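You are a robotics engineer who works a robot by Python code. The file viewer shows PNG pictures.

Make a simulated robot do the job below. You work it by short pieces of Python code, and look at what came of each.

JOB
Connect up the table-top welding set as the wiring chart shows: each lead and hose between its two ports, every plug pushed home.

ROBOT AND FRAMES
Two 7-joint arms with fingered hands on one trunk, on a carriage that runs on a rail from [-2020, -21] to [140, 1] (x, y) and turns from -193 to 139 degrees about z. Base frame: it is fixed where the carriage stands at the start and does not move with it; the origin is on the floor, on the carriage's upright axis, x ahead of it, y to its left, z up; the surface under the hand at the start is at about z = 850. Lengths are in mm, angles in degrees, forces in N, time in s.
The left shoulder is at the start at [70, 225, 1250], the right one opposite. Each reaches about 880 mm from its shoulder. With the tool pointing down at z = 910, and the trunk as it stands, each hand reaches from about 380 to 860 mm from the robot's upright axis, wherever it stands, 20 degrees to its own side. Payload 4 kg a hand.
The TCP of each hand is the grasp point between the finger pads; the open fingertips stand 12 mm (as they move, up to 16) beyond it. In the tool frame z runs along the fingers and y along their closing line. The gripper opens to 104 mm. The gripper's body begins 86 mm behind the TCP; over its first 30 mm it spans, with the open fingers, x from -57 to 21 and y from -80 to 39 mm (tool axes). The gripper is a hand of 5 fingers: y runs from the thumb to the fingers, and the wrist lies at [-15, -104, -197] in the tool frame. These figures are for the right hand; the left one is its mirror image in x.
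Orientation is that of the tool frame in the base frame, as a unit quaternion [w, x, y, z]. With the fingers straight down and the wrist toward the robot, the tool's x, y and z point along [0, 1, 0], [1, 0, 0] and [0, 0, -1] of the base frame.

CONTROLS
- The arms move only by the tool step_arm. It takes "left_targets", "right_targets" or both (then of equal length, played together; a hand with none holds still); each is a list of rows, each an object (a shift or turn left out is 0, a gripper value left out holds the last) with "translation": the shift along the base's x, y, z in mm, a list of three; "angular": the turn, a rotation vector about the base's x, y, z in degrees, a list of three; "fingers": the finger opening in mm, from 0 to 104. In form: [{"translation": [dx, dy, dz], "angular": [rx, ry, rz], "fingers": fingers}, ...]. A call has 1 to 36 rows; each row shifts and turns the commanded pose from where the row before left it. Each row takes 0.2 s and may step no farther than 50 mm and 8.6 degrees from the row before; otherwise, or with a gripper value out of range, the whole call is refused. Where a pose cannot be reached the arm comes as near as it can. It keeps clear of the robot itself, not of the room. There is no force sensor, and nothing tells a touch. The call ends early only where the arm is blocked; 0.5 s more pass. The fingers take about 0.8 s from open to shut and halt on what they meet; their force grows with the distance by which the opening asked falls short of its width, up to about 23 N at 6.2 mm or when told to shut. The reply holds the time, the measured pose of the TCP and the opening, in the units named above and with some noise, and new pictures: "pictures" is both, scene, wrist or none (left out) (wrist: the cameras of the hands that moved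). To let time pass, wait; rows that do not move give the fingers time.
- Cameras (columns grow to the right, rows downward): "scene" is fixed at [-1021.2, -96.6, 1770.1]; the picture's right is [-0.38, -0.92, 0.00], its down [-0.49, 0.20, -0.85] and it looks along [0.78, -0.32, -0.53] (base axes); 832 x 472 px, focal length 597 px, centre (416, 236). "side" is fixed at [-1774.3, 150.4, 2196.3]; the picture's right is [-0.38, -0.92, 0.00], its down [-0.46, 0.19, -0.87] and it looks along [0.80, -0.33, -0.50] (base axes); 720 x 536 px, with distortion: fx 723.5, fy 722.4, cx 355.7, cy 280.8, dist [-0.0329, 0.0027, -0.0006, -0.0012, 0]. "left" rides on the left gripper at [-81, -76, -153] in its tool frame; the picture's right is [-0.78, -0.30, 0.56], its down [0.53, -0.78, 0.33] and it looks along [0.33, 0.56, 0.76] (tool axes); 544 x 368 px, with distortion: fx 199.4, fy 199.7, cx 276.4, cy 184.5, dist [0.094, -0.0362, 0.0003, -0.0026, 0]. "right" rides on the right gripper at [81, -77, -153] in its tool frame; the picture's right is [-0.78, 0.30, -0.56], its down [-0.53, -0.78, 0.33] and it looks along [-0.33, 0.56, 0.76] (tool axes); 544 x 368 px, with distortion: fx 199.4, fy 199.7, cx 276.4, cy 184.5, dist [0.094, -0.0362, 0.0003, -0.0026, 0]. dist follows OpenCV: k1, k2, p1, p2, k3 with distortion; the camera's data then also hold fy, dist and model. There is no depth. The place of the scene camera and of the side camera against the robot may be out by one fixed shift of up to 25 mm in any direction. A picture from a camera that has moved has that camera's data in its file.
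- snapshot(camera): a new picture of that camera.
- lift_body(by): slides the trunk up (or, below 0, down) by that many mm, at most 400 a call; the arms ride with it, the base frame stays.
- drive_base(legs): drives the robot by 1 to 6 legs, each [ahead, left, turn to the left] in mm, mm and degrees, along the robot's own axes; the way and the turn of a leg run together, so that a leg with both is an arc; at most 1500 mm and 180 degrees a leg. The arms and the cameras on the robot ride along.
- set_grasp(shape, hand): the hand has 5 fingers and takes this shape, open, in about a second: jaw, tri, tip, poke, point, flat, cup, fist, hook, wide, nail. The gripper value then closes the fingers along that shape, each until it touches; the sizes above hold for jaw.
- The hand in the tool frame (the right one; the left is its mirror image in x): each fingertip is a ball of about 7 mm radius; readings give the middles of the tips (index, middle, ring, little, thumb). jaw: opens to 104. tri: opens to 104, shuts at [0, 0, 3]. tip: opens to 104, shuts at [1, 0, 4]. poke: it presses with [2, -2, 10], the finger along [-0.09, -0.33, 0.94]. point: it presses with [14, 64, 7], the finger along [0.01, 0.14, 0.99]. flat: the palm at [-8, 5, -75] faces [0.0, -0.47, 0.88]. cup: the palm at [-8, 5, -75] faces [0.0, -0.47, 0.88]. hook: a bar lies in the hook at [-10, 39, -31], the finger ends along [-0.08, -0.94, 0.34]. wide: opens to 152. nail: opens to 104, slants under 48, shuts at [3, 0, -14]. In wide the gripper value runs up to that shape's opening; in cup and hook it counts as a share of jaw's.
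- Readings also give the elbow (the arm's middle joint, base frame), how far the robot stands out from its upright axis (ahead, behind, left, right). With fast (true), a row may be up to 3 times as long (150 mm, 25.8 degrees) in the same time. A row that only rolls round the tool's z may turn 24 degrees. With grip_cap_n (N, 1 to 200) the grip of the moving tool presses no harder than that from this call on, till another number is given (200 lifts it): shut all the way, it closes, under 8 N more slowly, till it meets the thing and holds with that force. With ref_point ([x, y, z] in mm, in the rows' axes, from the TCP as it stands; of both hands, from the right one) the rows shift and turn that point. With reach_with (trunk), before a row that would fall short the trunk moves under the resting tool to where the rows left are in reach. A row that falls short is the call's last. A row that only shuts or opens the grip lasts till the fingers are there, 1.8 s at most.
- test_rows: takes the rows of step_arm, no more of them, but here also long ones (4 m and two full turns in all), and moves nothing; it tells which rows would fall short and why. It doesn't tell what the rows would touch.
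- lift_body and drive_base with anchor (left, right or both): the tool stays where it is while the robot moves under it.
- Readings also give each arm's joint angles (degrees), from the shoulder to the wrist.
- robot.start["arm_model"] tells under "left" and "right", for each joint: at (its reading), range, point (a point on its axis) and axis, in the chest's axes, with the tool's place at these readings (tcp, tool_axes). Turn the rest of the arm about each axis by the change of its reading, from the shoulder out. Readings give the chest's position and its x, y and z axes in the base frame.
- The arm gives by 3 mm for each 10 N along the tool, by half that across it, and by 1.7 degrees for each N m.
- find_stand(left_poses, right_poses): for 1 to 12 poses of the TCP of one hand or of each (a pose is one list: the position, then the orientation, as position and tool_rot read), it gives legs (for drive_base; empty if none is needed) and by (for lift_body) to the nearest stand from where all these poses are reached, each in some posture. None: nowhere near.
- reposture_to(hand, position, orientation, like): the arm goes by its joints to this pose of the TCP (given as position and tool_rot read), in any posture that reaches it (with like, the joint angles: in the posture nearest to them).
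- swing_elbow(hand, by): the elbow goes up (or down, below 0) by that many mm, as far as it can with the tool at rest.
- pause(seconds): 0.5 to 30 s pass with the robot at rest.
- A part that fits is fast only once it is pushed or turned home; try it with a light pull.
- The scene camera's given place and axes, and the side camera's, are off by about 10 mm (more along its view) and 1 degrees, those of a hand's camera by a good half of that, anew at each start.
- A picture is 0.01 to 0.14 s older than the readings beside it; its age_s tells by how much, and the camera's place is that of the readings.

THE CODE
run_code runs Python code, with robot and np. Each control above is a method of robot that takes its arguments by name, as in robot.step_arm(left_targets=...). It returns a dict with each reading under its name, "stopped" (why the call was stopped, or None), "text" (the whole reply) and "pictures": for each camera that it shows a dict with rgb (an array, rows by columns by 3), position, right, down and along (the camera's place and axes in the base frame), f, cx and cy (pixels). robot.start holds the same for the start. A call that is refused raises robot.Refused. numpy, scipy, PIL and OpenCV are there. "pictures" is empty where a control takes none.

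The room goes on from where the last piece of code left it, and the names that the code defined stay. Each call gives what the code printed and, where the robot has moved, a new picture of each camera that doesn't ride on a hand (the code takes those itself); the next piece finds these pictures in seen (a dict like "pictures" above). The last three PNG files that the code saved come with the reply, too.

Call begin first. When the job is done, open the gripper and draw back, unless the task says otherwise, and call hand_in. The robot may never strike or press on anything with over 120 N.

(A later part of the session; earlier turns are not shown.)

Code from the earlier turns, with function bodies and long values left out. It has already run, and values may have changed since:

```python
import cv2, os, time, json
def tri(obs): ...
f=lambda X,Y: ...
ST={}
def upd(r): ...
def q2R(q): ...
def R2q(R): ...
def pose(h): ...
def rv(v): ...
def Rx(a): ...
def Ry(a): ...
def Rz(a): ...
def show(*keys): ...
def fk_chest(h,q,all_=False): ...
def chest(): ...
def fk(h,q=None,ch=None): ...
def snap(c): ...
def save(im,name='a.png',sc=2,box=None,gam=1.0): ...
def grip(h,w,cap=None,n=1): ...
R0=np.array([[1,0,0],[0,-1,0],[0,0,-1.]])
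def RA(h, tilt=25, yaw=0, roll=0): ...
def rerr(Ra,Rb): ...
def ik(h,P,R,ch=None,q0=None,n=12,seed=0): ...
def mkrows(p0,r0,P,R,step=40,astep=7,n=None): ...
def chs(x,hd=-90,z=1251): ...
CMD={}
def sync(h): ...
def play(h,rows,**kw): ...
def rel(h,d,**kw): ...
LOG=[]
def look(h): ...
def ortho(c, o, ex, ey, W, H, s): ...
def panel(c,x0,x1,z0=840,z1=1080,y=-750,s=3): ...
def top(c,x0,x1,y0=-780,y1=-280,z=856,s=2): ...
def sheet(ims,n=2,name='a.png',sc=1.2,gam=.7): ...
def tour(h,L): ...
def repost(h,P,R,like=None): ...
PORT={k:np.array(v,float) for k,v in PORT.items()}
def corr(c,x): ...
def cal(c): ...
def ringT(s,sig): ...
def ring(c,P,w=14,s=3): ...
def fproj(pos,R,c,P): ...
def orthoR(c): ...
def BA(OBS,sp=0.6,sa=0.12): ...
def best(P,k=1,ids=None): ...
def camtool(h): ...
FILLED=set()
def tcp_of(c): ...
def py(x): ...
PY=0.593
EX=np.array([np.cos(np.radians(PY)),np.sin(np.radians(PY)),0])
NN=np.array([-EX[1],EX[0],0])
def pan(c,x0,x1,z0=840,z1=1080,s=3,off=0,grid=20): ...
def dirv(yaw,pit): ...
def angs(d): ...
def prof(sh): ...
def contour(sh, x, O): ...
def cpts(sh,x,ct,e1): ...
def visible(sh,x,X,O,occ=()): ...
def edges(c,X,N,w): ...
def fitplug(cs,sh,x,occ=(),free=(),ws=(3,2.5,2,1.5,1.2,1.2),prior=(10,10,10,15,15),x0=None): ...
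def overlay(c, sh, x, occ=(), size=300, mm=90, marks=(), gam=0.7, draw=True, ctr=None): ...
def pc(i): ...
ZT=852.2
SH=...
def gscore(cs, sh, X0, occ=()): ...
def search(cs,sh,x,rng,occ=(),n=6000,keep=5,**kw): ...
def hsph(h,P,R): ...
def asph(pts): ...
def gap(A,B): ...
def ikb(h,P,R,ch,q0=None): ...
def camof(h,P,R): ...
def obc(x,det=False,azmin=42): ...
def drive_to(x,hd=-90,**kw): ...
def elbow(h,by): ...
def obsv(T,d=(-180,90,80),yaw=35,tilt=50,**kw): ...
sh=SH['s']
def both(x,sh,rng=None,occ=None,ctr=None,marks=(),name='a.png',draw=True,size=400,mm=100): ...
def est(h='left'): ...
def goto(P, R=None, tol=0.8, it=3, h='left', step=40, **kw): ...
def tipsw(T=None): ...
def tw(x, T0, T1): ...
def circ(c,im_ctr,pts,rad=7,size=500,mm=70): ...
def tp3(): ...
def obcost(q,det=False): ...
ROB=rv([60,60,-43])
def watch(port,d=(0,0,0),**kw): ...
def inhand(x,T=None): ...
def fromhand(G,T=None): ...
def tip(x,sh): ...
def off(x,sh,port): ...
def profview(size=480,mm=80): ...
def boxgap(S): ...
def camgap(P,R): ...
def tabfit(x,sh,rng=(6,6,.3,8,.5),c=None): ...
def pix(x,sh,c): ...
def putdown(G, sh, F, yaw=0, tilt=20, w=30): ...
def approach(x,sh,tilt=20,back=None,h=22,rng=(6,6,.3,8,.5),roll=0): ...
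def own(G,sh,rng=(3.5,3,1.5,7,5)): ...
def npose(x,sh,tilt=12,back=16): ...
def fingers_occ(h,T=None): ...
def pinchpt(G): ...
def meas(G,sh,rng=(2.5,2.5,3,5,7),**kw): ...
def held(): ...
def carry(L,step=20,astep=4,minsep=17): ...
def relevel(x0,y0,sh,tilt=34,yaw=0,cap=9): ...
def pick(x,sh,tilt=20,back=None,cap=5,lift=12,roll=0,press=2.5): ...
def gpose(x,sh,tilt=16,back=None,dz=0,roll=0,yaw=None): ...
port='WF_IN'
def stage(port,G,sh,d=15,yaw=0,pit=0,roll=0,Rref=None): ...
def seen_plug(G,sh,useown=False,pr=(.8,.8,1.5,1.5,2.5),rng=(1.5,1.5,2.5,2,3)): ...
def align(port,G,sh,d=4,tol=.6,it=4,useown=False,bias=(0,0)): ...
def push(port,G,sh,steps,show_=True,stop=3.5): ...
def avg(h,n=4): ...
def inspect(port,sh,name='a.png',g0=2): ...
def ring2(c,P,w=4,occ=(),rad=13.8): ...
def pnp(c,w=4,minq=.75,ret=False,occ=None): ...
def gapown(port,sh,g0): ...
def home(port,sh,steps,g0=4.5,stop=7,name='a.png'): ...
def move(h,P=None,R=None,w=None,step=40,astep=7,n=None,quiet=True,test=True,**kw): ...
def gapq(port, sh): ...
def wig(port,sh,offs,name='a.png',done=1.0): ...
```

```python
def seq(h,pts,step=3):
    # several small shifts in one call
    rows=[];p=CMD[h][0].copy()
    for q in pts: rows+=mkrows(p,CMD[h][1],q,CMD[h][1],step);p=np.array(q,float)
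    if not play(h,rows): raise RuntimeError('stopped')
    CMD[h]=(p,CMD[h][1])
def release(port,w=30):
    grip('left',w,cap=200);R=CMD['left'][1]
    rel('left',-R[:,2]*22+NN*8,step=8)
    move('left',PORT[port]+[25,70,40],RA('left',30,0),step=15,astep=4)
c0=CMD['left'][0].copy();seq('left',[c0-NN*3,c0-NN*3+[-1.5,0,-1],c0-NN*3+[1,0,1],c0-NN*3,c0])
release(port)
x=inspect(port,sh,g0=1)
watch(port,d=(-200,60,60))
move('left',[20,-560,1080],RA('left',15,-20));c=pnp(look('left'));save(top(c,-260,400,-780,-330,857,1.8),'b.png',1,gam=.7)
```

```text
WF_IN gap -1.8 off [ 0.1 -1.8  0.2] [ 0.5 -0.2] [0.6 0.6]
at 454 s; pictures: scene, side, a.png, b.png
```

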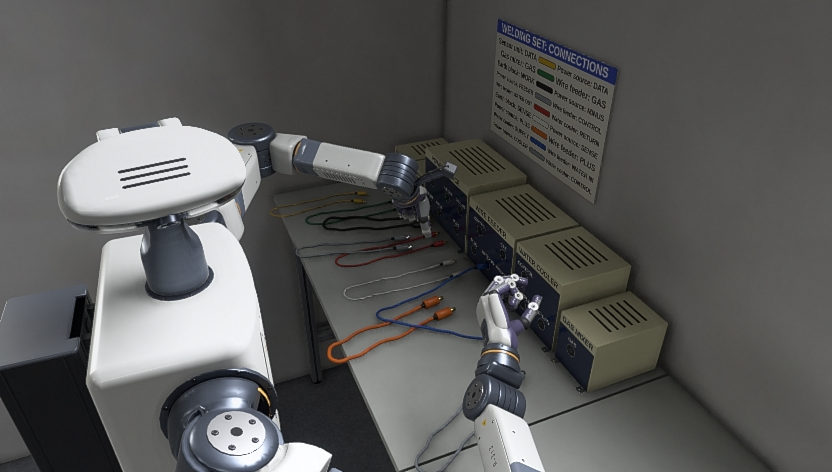

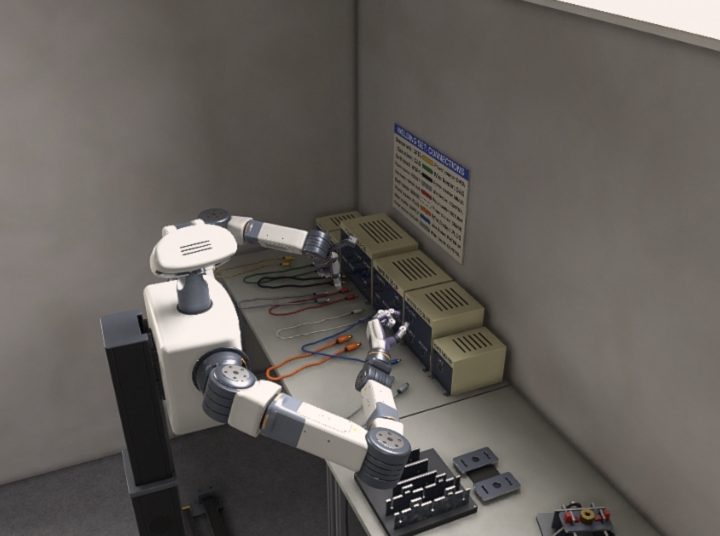

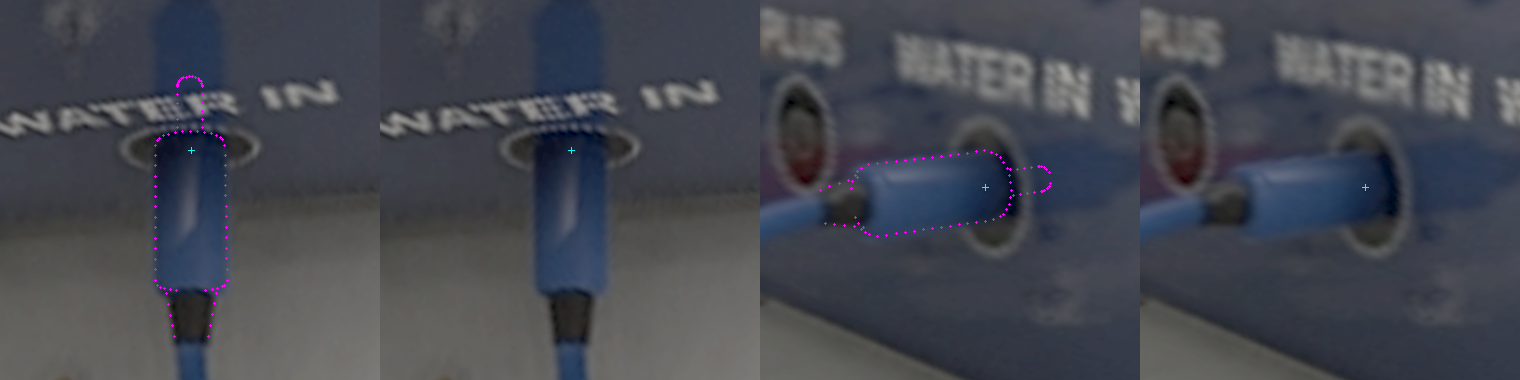

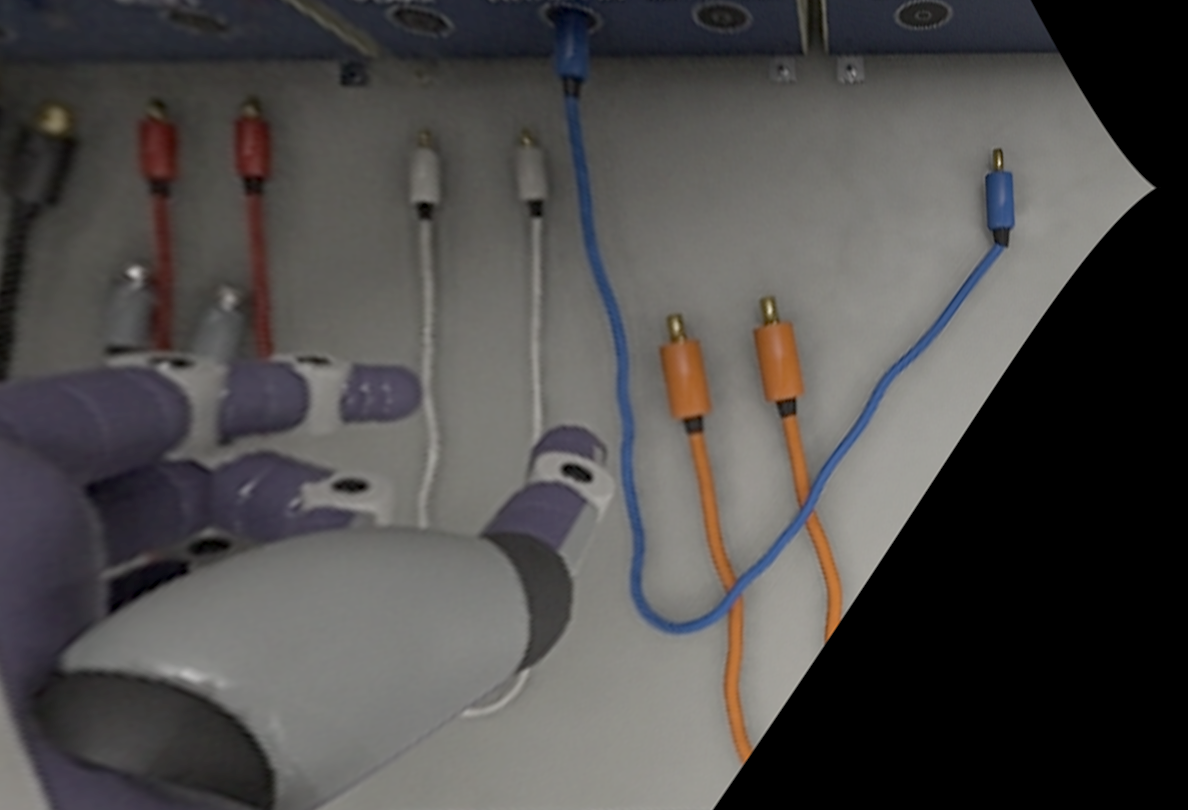

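```python
def shape(s_,w):
    if ST['left_shape']!=s_: upd(robot.set_grasp(shape=s_,hand='left'))
    grip('left',w,cap=200)
def plan(x,sh,back,tmin=4,need=9,roll=-2):
    for t_ in np.arange(tmin,36,1.):
        for dy in(0,-3,-6):
            P,R=gpose(x,sh,t_,back,roll=roll,yaw=x[3]+dy)
            if camgap(P,R)>=need: return t_,x[3]+dy,P,R
def find(xg,sh,back=18,rng=(10,10,.3,15,.5),tmin=4,h=28,name='b.png',via=60):
    xg=np.array([xg[0],xg[1],ZT+sh[0],xg[2],0.]);t_,y_,P,R=plan(xg,sh,back,max(tmin,10),15)
    if via: move('left',P+[0,10,via],R,step=30,astep=6)
    move('left',P+[0,0,h],R,step=20)
    c=pnp(avg('left',2));x,c,sc_=tabfit(xg,sh,rng,c);t_,y_,P,R=plan(x,sh,back,tmin)
    print('plug',x,sc_,'tilt',t_,'yaw',round(y_,1),'rings',c.get('nring'))
    if name: save(overlay(c,sh,x,(),420,140),name,1)
    return x
def grab(x,sh,back=18,tmin=4,cap=8,lift=14,press=3,roll=-2,side=0):
    t_,y_,P,R=plan(x,sh,back,tmin,roll=roll);P=P+R[:,1]*side
    move('left',P+[0,0,20],R,step=15);goto(P+[0,0,4],R,step=10,it=2)
    rel('left',[0,0,-4-(press if sh[0]<8 else 1)],step=3,test=False)
    x,c,sc_=tabfit(x,sh,(3,3,.3,3,.5),pnp(look('left')));T=tcp_of(c);G=inhand(x,T);pp=pinchpt(G);print('down: tilt',t_,'err',est()-P,'pinch',pp,'back',round(-G[0][0],1))
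    grip('left',0,cap=cap,n=2);rel('left',[0,0,lift],step=5,test=False)
    d=G[1].copy();d[1]*=.4;d/=np.linalg.norm(d);G=(np.array([0,-1.4,pp[2]])+d*(G[0]-pp)@G[1]*np.ones(3) if False else np.array([0,-1.4,pp[2]])+d*((G[0]-pp)@G[1]),d)
    x,c,scs=own(G,sh);G=inhand(x,tcp_of(c));print('lifted: tips',tp3(),'pinch',pinchpt(G),scs)
    return G
drive_to(-535)
shape('tri',26)
sh=SH['s'];xb=find([-155,-684,2],sh)
```

```text
drive None [-526.2, -5.3, -91.6] [-129.9 -559.2 1077.3] [-512.5 -583.1 1160. ]
plug [-153.7 -682.7  859.4    2.8   -0.1] [0.9] tilt 8.0 yaw -3.2 rings 3
at 462 s; pictures: scene, side, b.png
```

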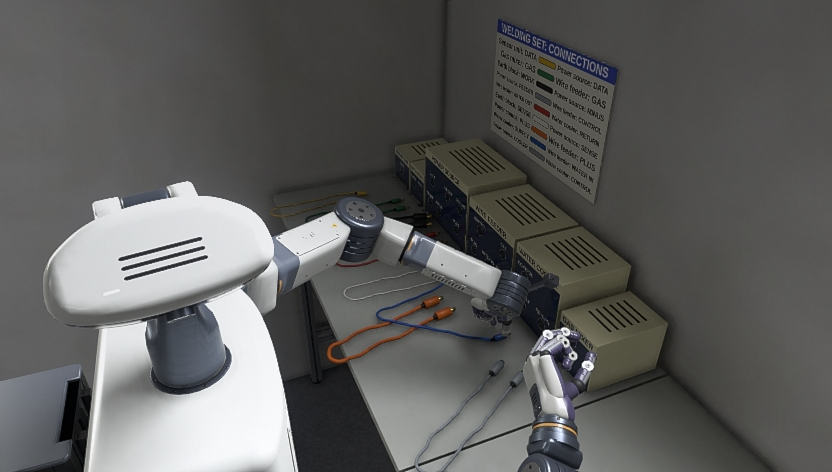

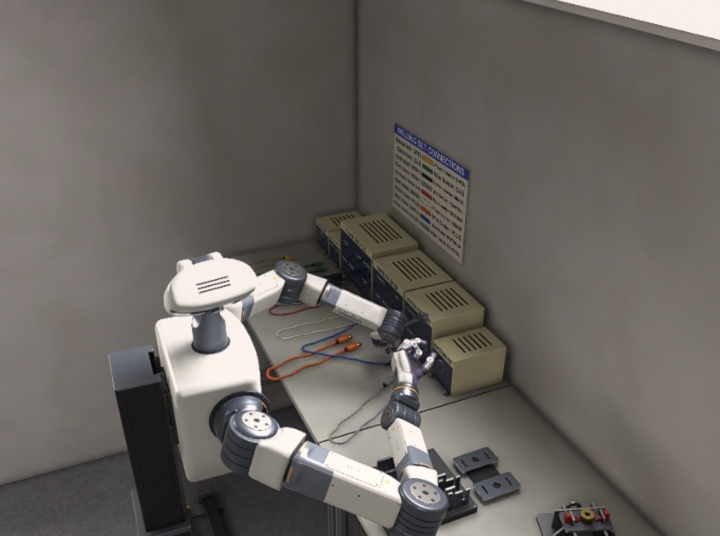

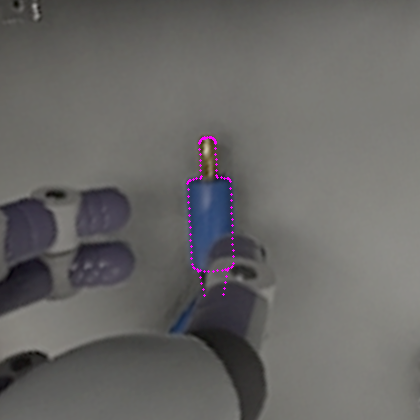

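```python
def handT(cl): T=tcp_of(cl);return (.6*T[0]+.4*pose('left')[0],T[1])
def meas(G,sh,rng=(3,3,4,8,10),name='a.png',marks=(),mm=110):
    cs=[pnp(avg('left',2)),pnp(avg('right',3))];T=handT(cs[0]);occ=fingers_occ('left',T)
    x,_,scs=search(cs,sh,fromhand(G,T),rng,occ)
    if name: sheet([overlay(c,sh,x,occ,380,mm,marks,gam=.6) for c in cs],2,name,1,gam=1)
    return inhand(x,T),x,cs,scs
def tostage(port,G,sh,roll=18,d=50,via=()):
    d_=G[1];tl=np.degrees(np.arcsin(d_[2]));P,R=stage(port,G,sh,d,roll=roll,Rref=RA('left',tl,0))
    gs=[round(camgap(P-NN*k,R),1) for k in(0,20,d,d+sh[3])];print('gaps',gs);assert min(gs[:3])>9
    ok=carry(list(via)+[(np.r_[P[0],P[1]+25,P[2]],R),(P,R)],step=14,minsep=12+sh[0]);assert ok
    watch(port,d=(0,15,-10))
    G,x,cs,scs=meas(G,sh,marks=[PORT[port]]);print('stage off',off(x,sh,port),scs,'pinch',pinchpt(G),'rings',[c.get('nring') for c in cs])
    return G
def seen_plug(G,sh,useown=False,pr=(.3,.5,1.2,.3,1.),n=3):
    cl=pnp(look('left'));T=handT(cl);cr=pnp(avg('right',n));occ=fingers_occ('left',T);x0=fromhand(G,T);cs=[cl,cr] if useown else [cr]
    X0=x0+np.array([[0,dy,dz,0,0] for dy in np.arange(-2,2.1,.5) for dz in np.arange(-2.5,2.6,.5)]);x=X0[gscore(cs,sh,X0,occ).argmax()]
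    x,_,scs=fitplug(cs,sh,x,occ,ws=(1.5,1.2),x0=x0,prior=pr)
    return x,x0,(cl,cr),scs,occ
def insert(port,G,sh,depth=9,useown=False,cap=12,name='a.png'):
    P,R=stage(port,G,sh,9);assert camgap(P-NN*(9+depth),R)>7,camgap(P-NN*(9+depth),R)
    e=est()-CMD['left'][0];move('left',P-e,R,step=10,astep=3);watch(port,d=(0,0,-10))
    x,cs,occ=align(port,G,sh,d=4,it=5,useown=useown);t=[overlay(cs[1],sh,x,occ,300,66,[PORT[port]],ctr=PORT[port]+NN*18,gam=.55)]
    d0=off(x,sh,port)[1];c0=CMD['left'][0].copy();p0=est()
    for k,(s_,wx,wz) in enumerate([(d0+1,0,0),(d0+4,0,0),(d0+6.5,0,0),(d0+9,0,0),(d0+depth+2,1,1),(d0+depth+2,-1.5,-1),(d0+depth+2.5,0,0)]):
        if k==3: grip('left',0,cap=cap)
        move('left',c0-NN*s_+EX*wx+[0,0,wz],test=False,step=3);adv=(p0-est())@NN;lag=s_-adv
        print('  in',round(adv-d0,1),'lag',round(lag,1),'apart',round(held(),1),end=';')
        if k in(1,3): t.append(overlay(pnp(avg('right',2)),sh,x,occ,300,66,[PORT[port]],draw=False,ctr=PORT[port]+NN*18,gam=.55))
        if held()<12+sh[0] or (lag>3.5 and adv-d0<3.5) or adv-d0>depth: break
    t.append(overlay(pnp(avg('right',2)),sh,x,occ,300,66,[PORT[port]],draw=False,ctr=PORT[port]+NN*18,gam=.55));sheet(t,4,name,1,gam=1);print()
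    return adv-d0,lag
port='WC_SUPPLY'
G=grab(xb,sh)
G=tostage(port,G,sh,via=[(CMD['left'][0]+[10,15,25],None)])
```

```text
down: tilt 8.0 err [-1.3  0.8 -1.3] pinch [0.  0.3 3.4] back 17.9
lifted: tips [[-8.4, 11.8, 3.9], [8.9, 12.1, 3.7], [-0.2, -12.9, 2.9]] pinch [ 0.  -1.   3.2] [0.8]
gaps [np.float64(26.8), np.float64(26.5), np.float64(14.7), np.float64(0.9)]
carried; tips apart 25.9 width 8.9
stage off [-1.4 49.6 -5.8  1.6 -7. ] [0.8 0.9] pinch [ 0.  -1.8  4.2] rings [None, 3]
at 474 s; pictures: scene, side, a.png
```

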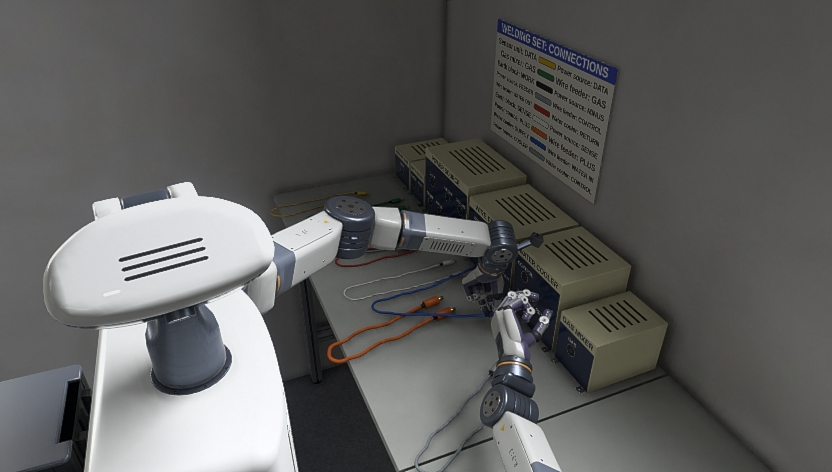

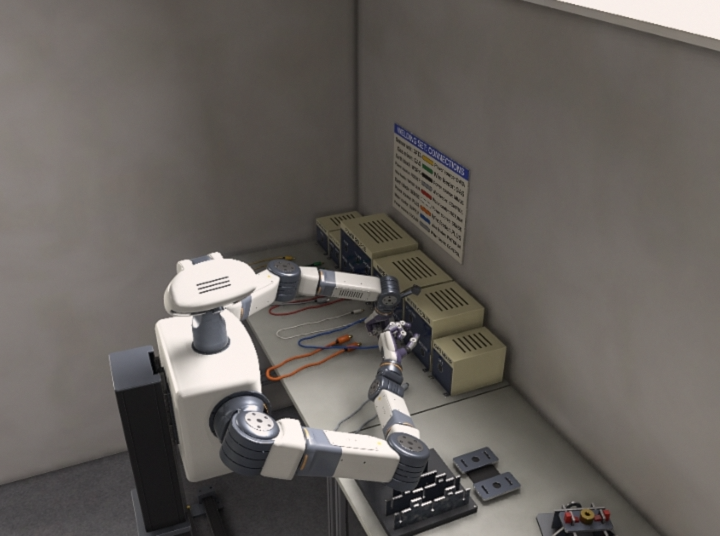

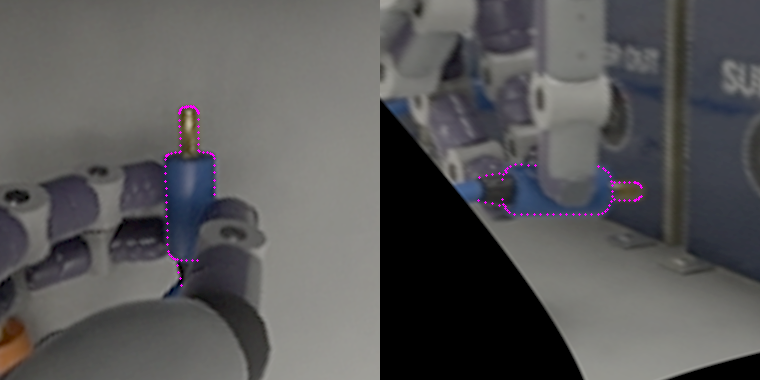

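```python
def own(G,sh,rng=(3.5,3,1.,7,1.)):
    c=cal(look('left'));T=tcp_of(c);x0=fromhand(G,T);occ=fingers_occ('left',T);x,_,scs=search([c],sh,x0,rng,occ,n=3000,keep=3)
    x,_,scs=fitplug([c],sh,x,occ,ws=(1.5,1.2),x0=x0,prior=(3,3,.2,7,.1));return x,c,scs
P,R=stage(port,G,sh,50);move('left',P,R,step=10,astep=3)
G,x,cs,scs=meas(G,sh,(2,2,2,4,4),name=None);print('stage off',off(x,sh,port),scs,pinchpt(G))
print(insert(port,G,sh))
```

```text
stage off [-2.  51.4 -0.   0.2  0.2] [0.7 0.7] [ 0.  -1.4  7.2]
 off [-1.5  8.6  0.6  0.2 -4. ] by readings [-1.5 10.4  1.8] [0.8] 23.5
 off [ 1.2  2.  -0.9  0.1 -4. ] by readings [ 1.2  4.6 -0.1] [0.8] 23.0
 off [ 0.4  3.7 -0.1  0.1 -4.1] by readings [0.4 6.4 0.4] [0.9] 22.7
  in 0.6 lag 0.4 apart 22.7;  in 3.7 lag 0.3 apart 23.3;  in 5.3 lag 1.2 apart 22.5;  in 6.8 lag 2.2 apart 21.6;  in 11.1 lag -0.1 apart 9.6;
(np.float64(11.096463328984223), np.float64(-0.09646332898422294))
at 483 s; pictures: scene, side, a.png
```

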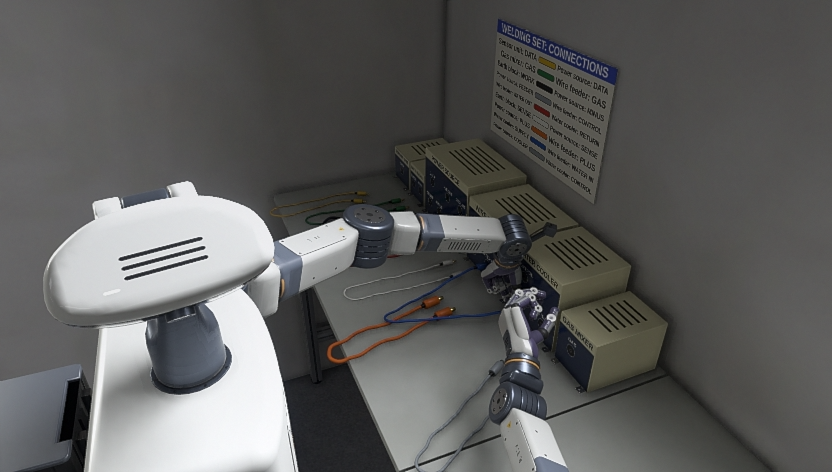

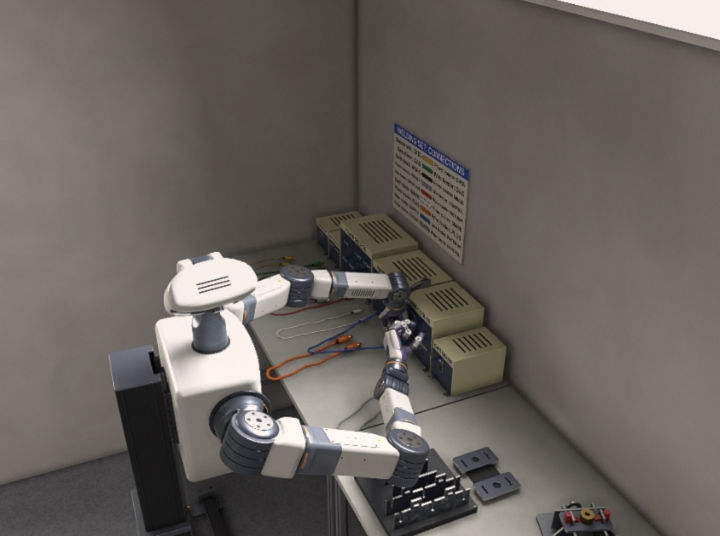

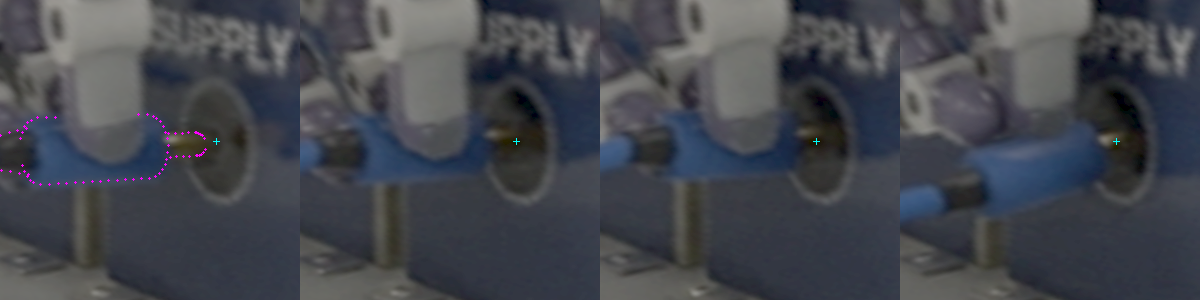

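```python
def inspect(port,sh,name='a.png',g0=2,rng=(1,4,1,3,5),pit=0,draw=(True,False)):
    cs=[pnp(avg('left',3)),pnp(avg('right',3))];occ=fingers_occ('left',tcp_of(cs[0]))
    s2=sh.copy();s2[3]=max(1,min(sh[3],g0-1))
    x0=np.r_[PORT[port]+NN*g0,PY,pit];x,_,scs=search(cs,s2,x0,rng,occ,n=2500,keep=3)
    print(port,'gap',round((x[:3]-PORT[port])@NN,1),'off',x[:3]-PORT[port],x[3:],scs)
    if name: sheet([overlay(c,s2,x,occ,300,76,[PORT[port]],draw=dr,gam=.55) for c in cs for dr in draw],4,name,1,gam=1)
    return x
FILLED.add(port)
rel('left',-CMD['left'][1][:,2]*10,step=5,test=False)
release(port);shape('tip',30)
x=inspect(port,sh,g0=7,rng=(1.5,4,2.5,8,10),pit=8)
```

```text
WC_SUPPLY gap 8.7 off [-0.5  8.7 -0.5] [1.5 5.4] [0.9 0.8]
at 490 s; pictures: scene, side, a.png
```

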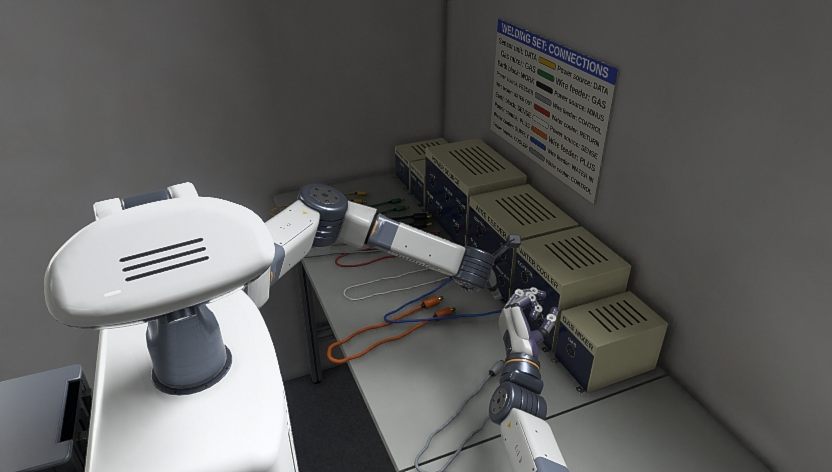

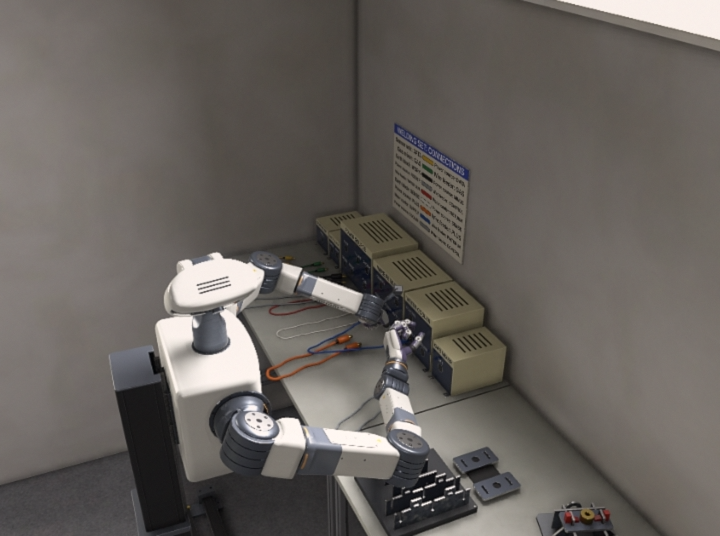

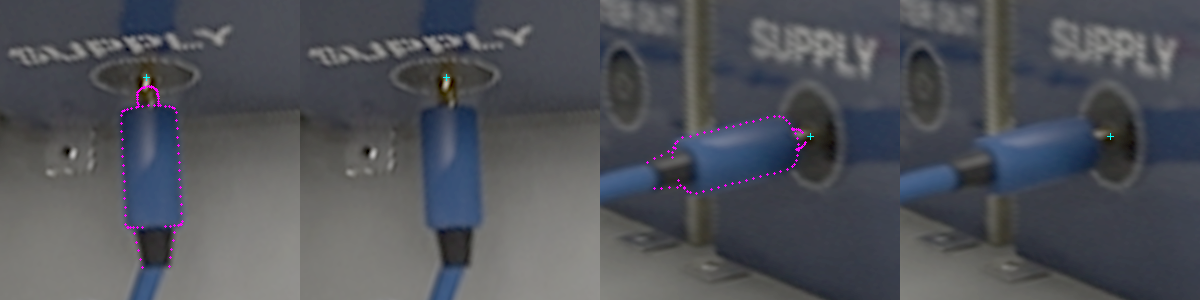

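```python
def seat(port,x,sh,tilt=31,back=None,lagw=5.,nmax=16,name='a.png',amp=1.8,pz=2.4,roll=0):
    back=sh[1]-10.5 if back is None else back
    R=RA('left',tilt,PY,roll);Gp=x[:3]-dirv(*x[3:5])*back;P=Gp-R@np.array([0,-1,pz]);g=(x[:3]-PORT[port])@NN
    assert camgap(P-NN*(g+3),R)>8
    move('left',P+NN*10-R[:,2]*24,R,step=15)
    c=pnp(look('left'));bias=handT(c)[0]-est();bias=np.clip(bias,-1.5,1.5);goto(P-bias,step=8,it=2)
    grip('left',0,cap=200,n=2);return wiggle(port,sh,g,lagw,nmax,name,amp,corr=(PORT[port]-Gp)-NN*((PORT[port]-Gp)@NN))
def wiggle(port,sh,g,lagw=5.,nmax=16,name='a.png',amp=1.8,corr=np.zeros(3)):
    c0=CMD['left'][0].copy();e0=(est()-c0)@NN;c0=c0+corr*.8;s_=0;t=[];ok=0;log=[];lag=0;a=0.
    for i in range(nmax):
        s_+=np.clip(lagw-lag,0,3.)
        pts=[]
        for k in range(2):
            a+=2.3;A=amp*(1 if i<8 else 1.4)*(i>0);pts.append(c0-NN*s_+EX*(A*np.cos(a)-.4)+[0,0,A*np.sin(a)])
        seq('left',pts,step=6)
        g,x,c,q=gapq(port,sh);lag=(est()-CMD['left'][0])@NN-e0;log.append((round(g,1),round(lag,1)))
        if i%3==0: t.append(overlay(c,sh,x,(),220,66,[PORT[port]],draw=False,ctr=PORT[port]+NN*18,gam=.55))
        ok=ok+1 if (g<=0.3 and lag>3) else 0
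        if ok>=3 or held()<10+sh[0]: break
    t.append(overlay(c,sh,x,(),220,66,[PORT[port]],draw=False,ctr=PORT[port]+NN*18,gam=.55))
    if name: sheet(t,7,name,1,gam=1)
    print('gap,lag',[(float(a),float(b)) for a,b in log],'apart',round(held(),1))
    move('left',c0-NN*(s_-max(0,lag-1.5)),test=False)
    return ok>=3
ok=seat(port,x,sh,name='b.png');print(ok)
if ok:
    release(port);x=inspect(port,sh,g0=0)
```

```text
gap,lag [(8.3, 0.8), (6.5, 3.3), (5.7, 3.9), (5.3, 3.9), (4.7, 4.3), (4.7, 4.6), (4.5, 5.0), (4.0, 4.9), (4.0, 4.5), (2.3, 4.2), (2.0, 3.7), (-0.5, 4.7), (-0.3, 4.2), (-1.0, 5.4)] apart 22.6
True
WC_SUPPLY gap -1.6 off [-0.1 -1.6  0.4] [0.4 0.1] [0.8 0.7]
at 510 s; pictures: scene, side, b.png, a.png
```

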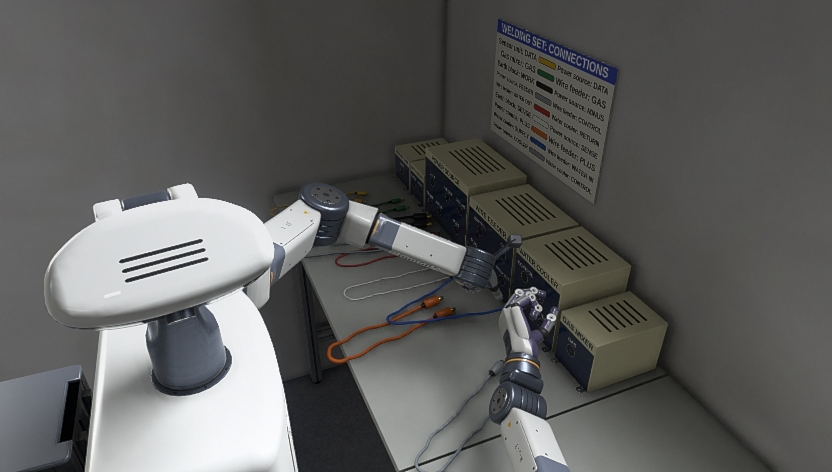

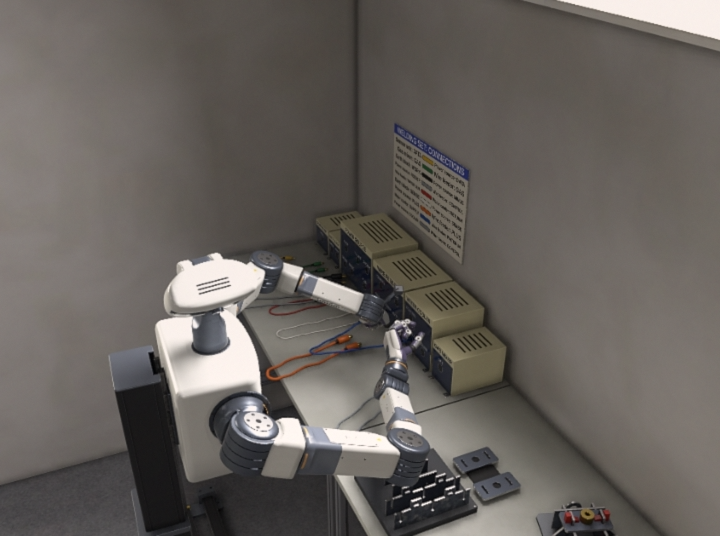

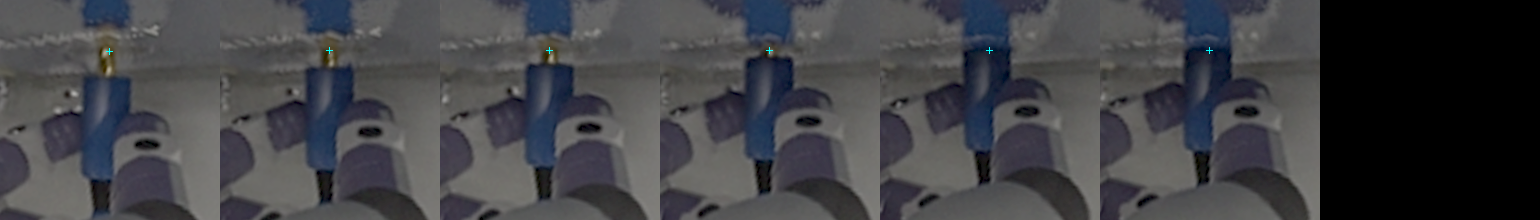

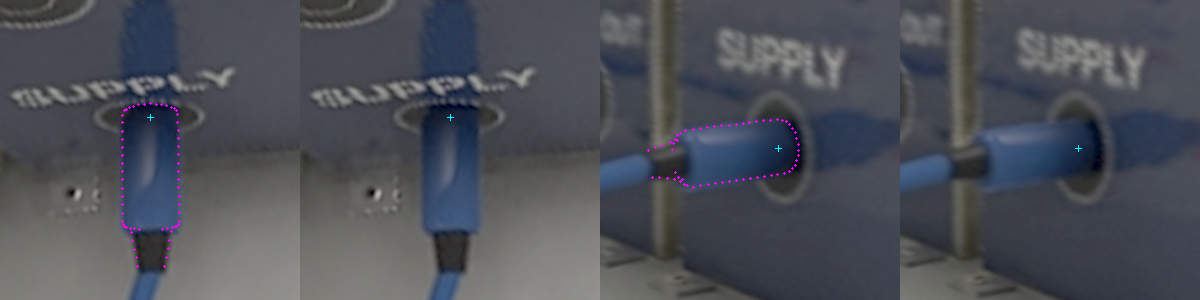

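```python
def travel(x):
    # both hands up and back, then drive
    x0=ST['robot x, y, heading'][0]
    p=CMD['right'][0];move('right',[x0+90,-560,1200],ROB)
    p=CMD['left'][0];move('left',[p[0],max(p[1],-650),max(p[2],1000)]);move('left',[x0+430,-570,1080],RA('left',20,-10));drive_to(x)
def mosaic(cs,x0,x1,y0=-770,y1=-290,z=857,s=1.6,name='a.png',grid=50):
    W,H=int((x1-x0)*s),int((y1-y0)*s);acc=np.zeros((H,W,3));wb=np.zeros((H,W))
    i,j=np.meshgrid(np.arange(W)/s,np.arange(H)/s);Pw=np.stack([x1-i,y0+j,np.full_like(i,z)],-1)
    for c in cs:
        m=np.full((368,544,3),255,np.uint8);poly=np.array([[0,205],[100,160],[190,122],[232,130],[290,175],[305,235],[300,275],[255,290],[175,268],[100,368],[0,368]])
        if c['hand']=='right': poly[:,0]=552-poly[:,0]
        cv2.fillPoly(m,[poly],(0,0,0));m[:3]=0;m[-3:]=0;m[:,:3]=0;m[:,-3:]=0;d=dict(c);d['rgb']=m
        mk=top(d,x0,x1,y0,y1,z,s)[...,0]>250;im=top(c,x0,x1,y0,y1,z,s).astype(float);v=Pw-c['position'];r=np.linalg.norm(v,axis=2);w=mk*(np.abs(v[...,2])/r)**3/r
        im*=120/np.median(im[mk]);k=w>wb;acc[k]=im[k];wb[k]=w[k]
    im=np.clip(acc,0,255).astype(np.uint8)
    for x in range(int(np.ceil(x0/grid)*grid),x1,grid): cv2.line(im,(int((x1-x)*s),0),(int((x1-x)*s),8),(255,255,0));cv2.putText(im,str(x),(int((x1-x)*s)-12,20),0,.38,(255,255,0))
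    for y in range(int(np.ceil(y0/grid)*grid),y1,grid): cv2.putText(im,'_'+str(y),(0,int((y-y0)*s)),0,.38,(255,255,0))
    save(im,name,1)
def survey(xs,y=-470,z=1060):
    cs=[]
    for X_ in xs: move('left',[X_,y,z],RA('left',0,-35));cs.append(pnp(look('left')))
    return cs
travel(80)
cs=survey([620,480,340])+survey([420,600],y=-380);mosaic(cs,130,760)
```

```text
drive None [63.0, 2.2, -91.4] [ 498.4 -567.5 1080.6] [ 159.9 -553.7 1199.1]
Traceback (most recent call last):
  File "code78", line 25, in <module>
    cs=survey([620,480,340])+survey([420,600],y=-380);mosaic(cs,130,760)
                             ~~~~~~^^^^^^^^^^^^^^^^^^
  File "code78", line 22, in survey
    for X_ in xs: move('left',[X_,y,z],RA('left',0,-35));cs.append(pnp(look('left')))
                  ~~~~^^^^^^^^^^^^^^^^^^^^^^^^^^^^^^^^^^
  File "code65", line 21, in move
    raise RuntimeError('NOT IN REACH '+h+' '+t['text'][:330])
RuntimeError: NOT IN REACH left left hand would fall short: row 4 (row 4: joint 4 at its end (1 is at the shoulder); short by 7.0 mm and 0.0 degrees; the last pose is in reach with the trunk moved by -50.0 mm; with reach_with the robot looks for a place from which the rows are in reach)
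left fingertips at the last pose, as now bent (base frame): [[437.0, -392.
at 522 s; pictures: scene, side
```

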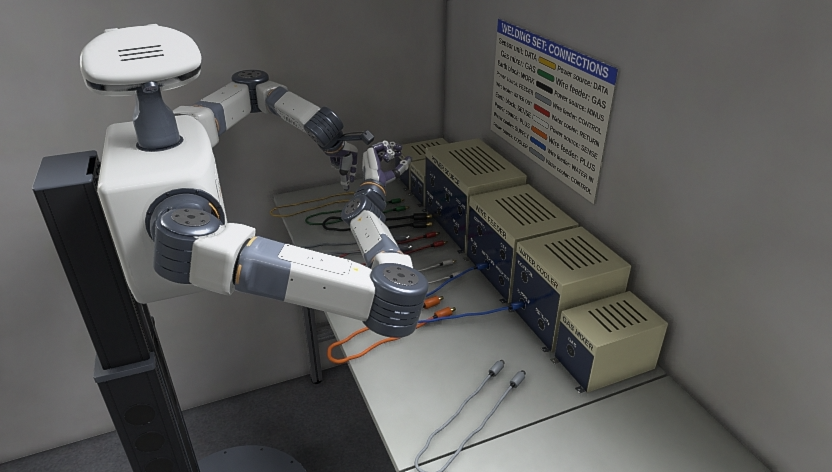

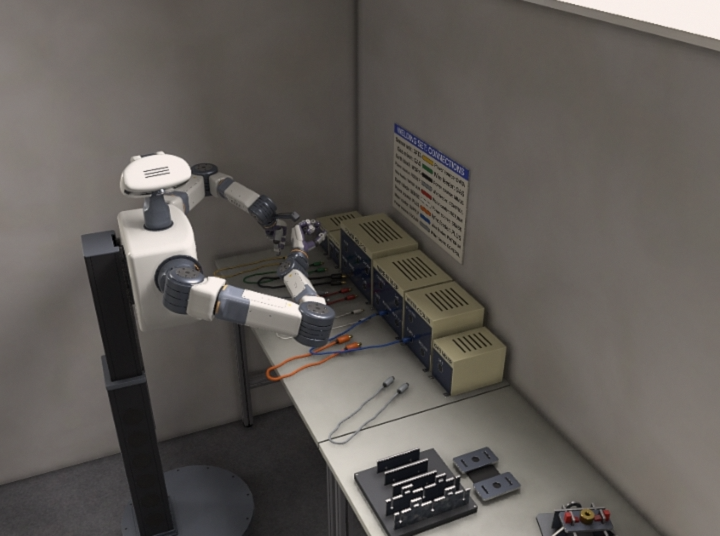

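```python
def parkR(): move('right',[ST['robot x, y, heading'][0]-60,-560,1200],ROB)
parkR()
cs=[pnp(c) for c in LOG if c['hand']=='left'][-3:] if False else [pnp(c) for c in [c for c in LOG if c['hand']=='left'][-3:]]
move('left',[520,-480,1100],Rx(15)@R0);cs.append(pnp(look('left')))
move('left',[680,-480,1100],Rz(10)@Rx(15)@R0);cs.append(pnp(look('left')))
mosaic(cs,130,780)
```

```text
at 528 s; pictures: scene, side, a.png
```

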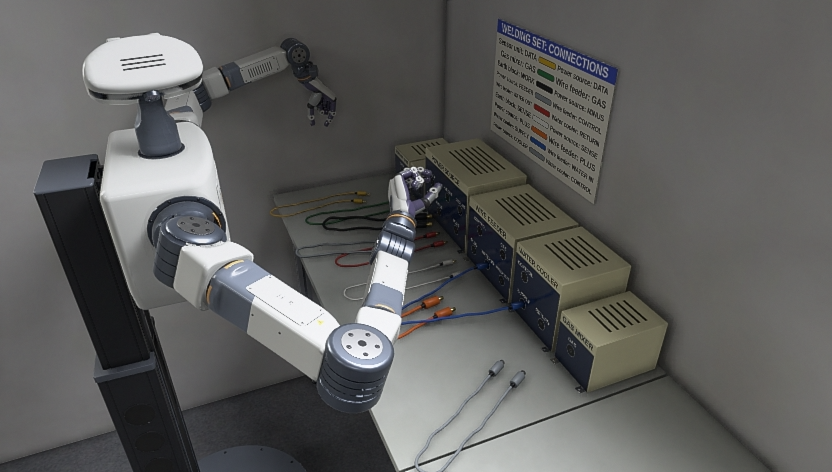

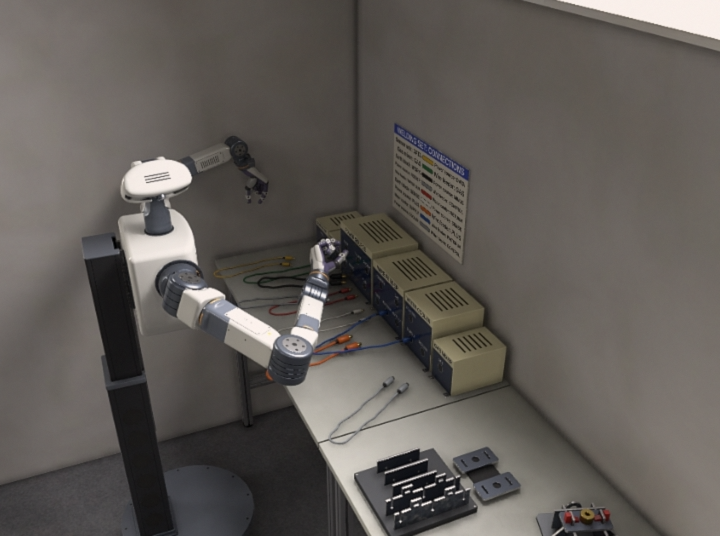

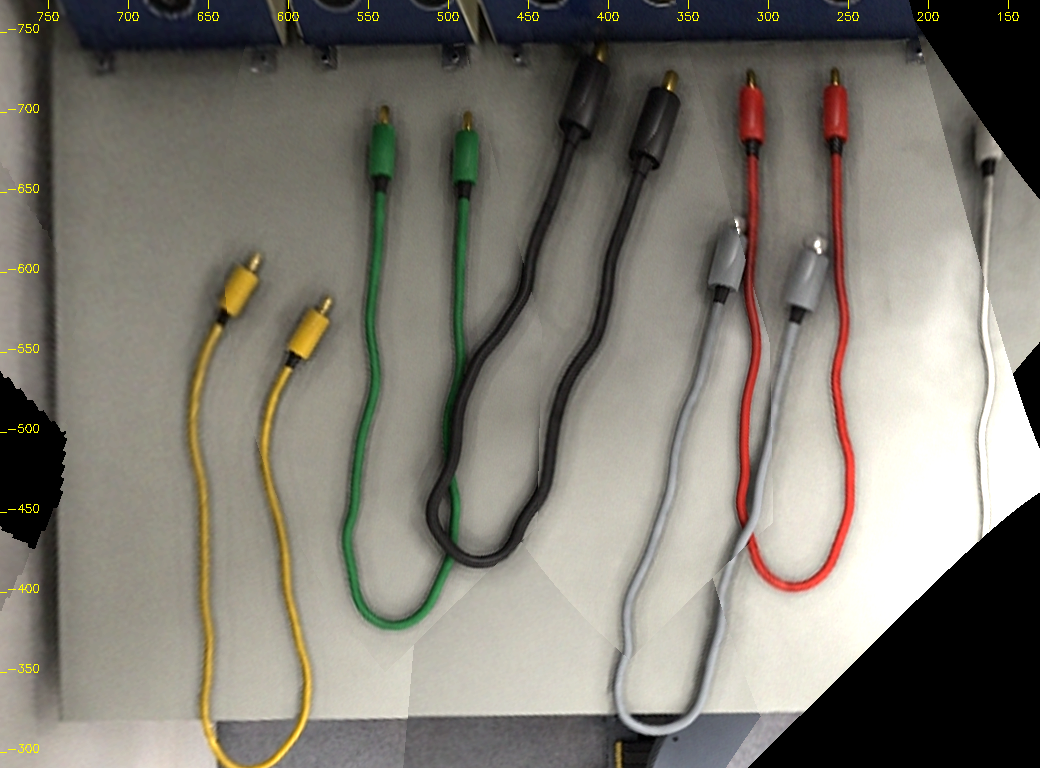

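```python
def lay(G,sh,F,yaw=0,via=(),w=28,up=35):
    # lay the held plug down with its front face at F
    tl=np.degrees(np.arcsin(G[1][2]));yh=np.degrees(np.arctan2(G[1][1],-G[1][0]));R=RA('left',tl,yaw-yh,-2)
    Pt=np.array([F[0],F[1],ZT+sh[0]])-R@G[0];Pt[2]=max(Pt[2],ZT+6.7+9.2*abs(np.sin(np.radians(tl)))+3.6)+1
    assert camgap(Pt,R)>8,camgap(Pt,R)
    ok=carry([(p,R if r is None else r) for p,r in via]+[(Pt+[0,0,20],R)],step=22,astep=5,minsep=11+sh[0])
    if not ok: return False
    e=est()-CMD['left'][0];move('left',Pt-e,step=8,test=False);grip('left',w,cap=200);rel('left',[0,0,up],step=14);return True
move('left',[560,-600,1020],RA('left',15,-5));shape('tri',26)
sh=SH['s'];xg=find([540,-688,-3],sh,rng=(5,5,.3,6,.5),name=None)
G=grab(xg,sh,cap=6)
print(lay(G,sh,(676,-685),yaw=0,via=[(CMD['left'][0]+[20,5,35],None),([660,-665,910],None)]))
xg=find([488,-685,-2],sh,rng=(6,6,.3,8,.5),name='b.png')
```

```text
plug [ 540.2 -688.4  859.2   -2.3   -0.1] [0.8] tilt 10.0 yaw -8.3 rings 2
down: tilt 10.0 err [ 0.1 -0.9 -0.7] pinch [ 0.  -0.4  4. ] back 16.2
lifted: tips [[-9.8, 12.5, 3.3], [8.8, 11.9, 2.8], [0.1, -12.6, 1.3]] pinch [0.  0.1 4. ] [0.8]
LOST at [ 562.1 -666.4  910. ] 17.6
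False
plug [ 488.6 -684.6  859.2   -2.4    0.1] [0.8] tilt 8.0 yaw -8.4 rings 4
at 545 s; pictures: scene, side, b.png
```

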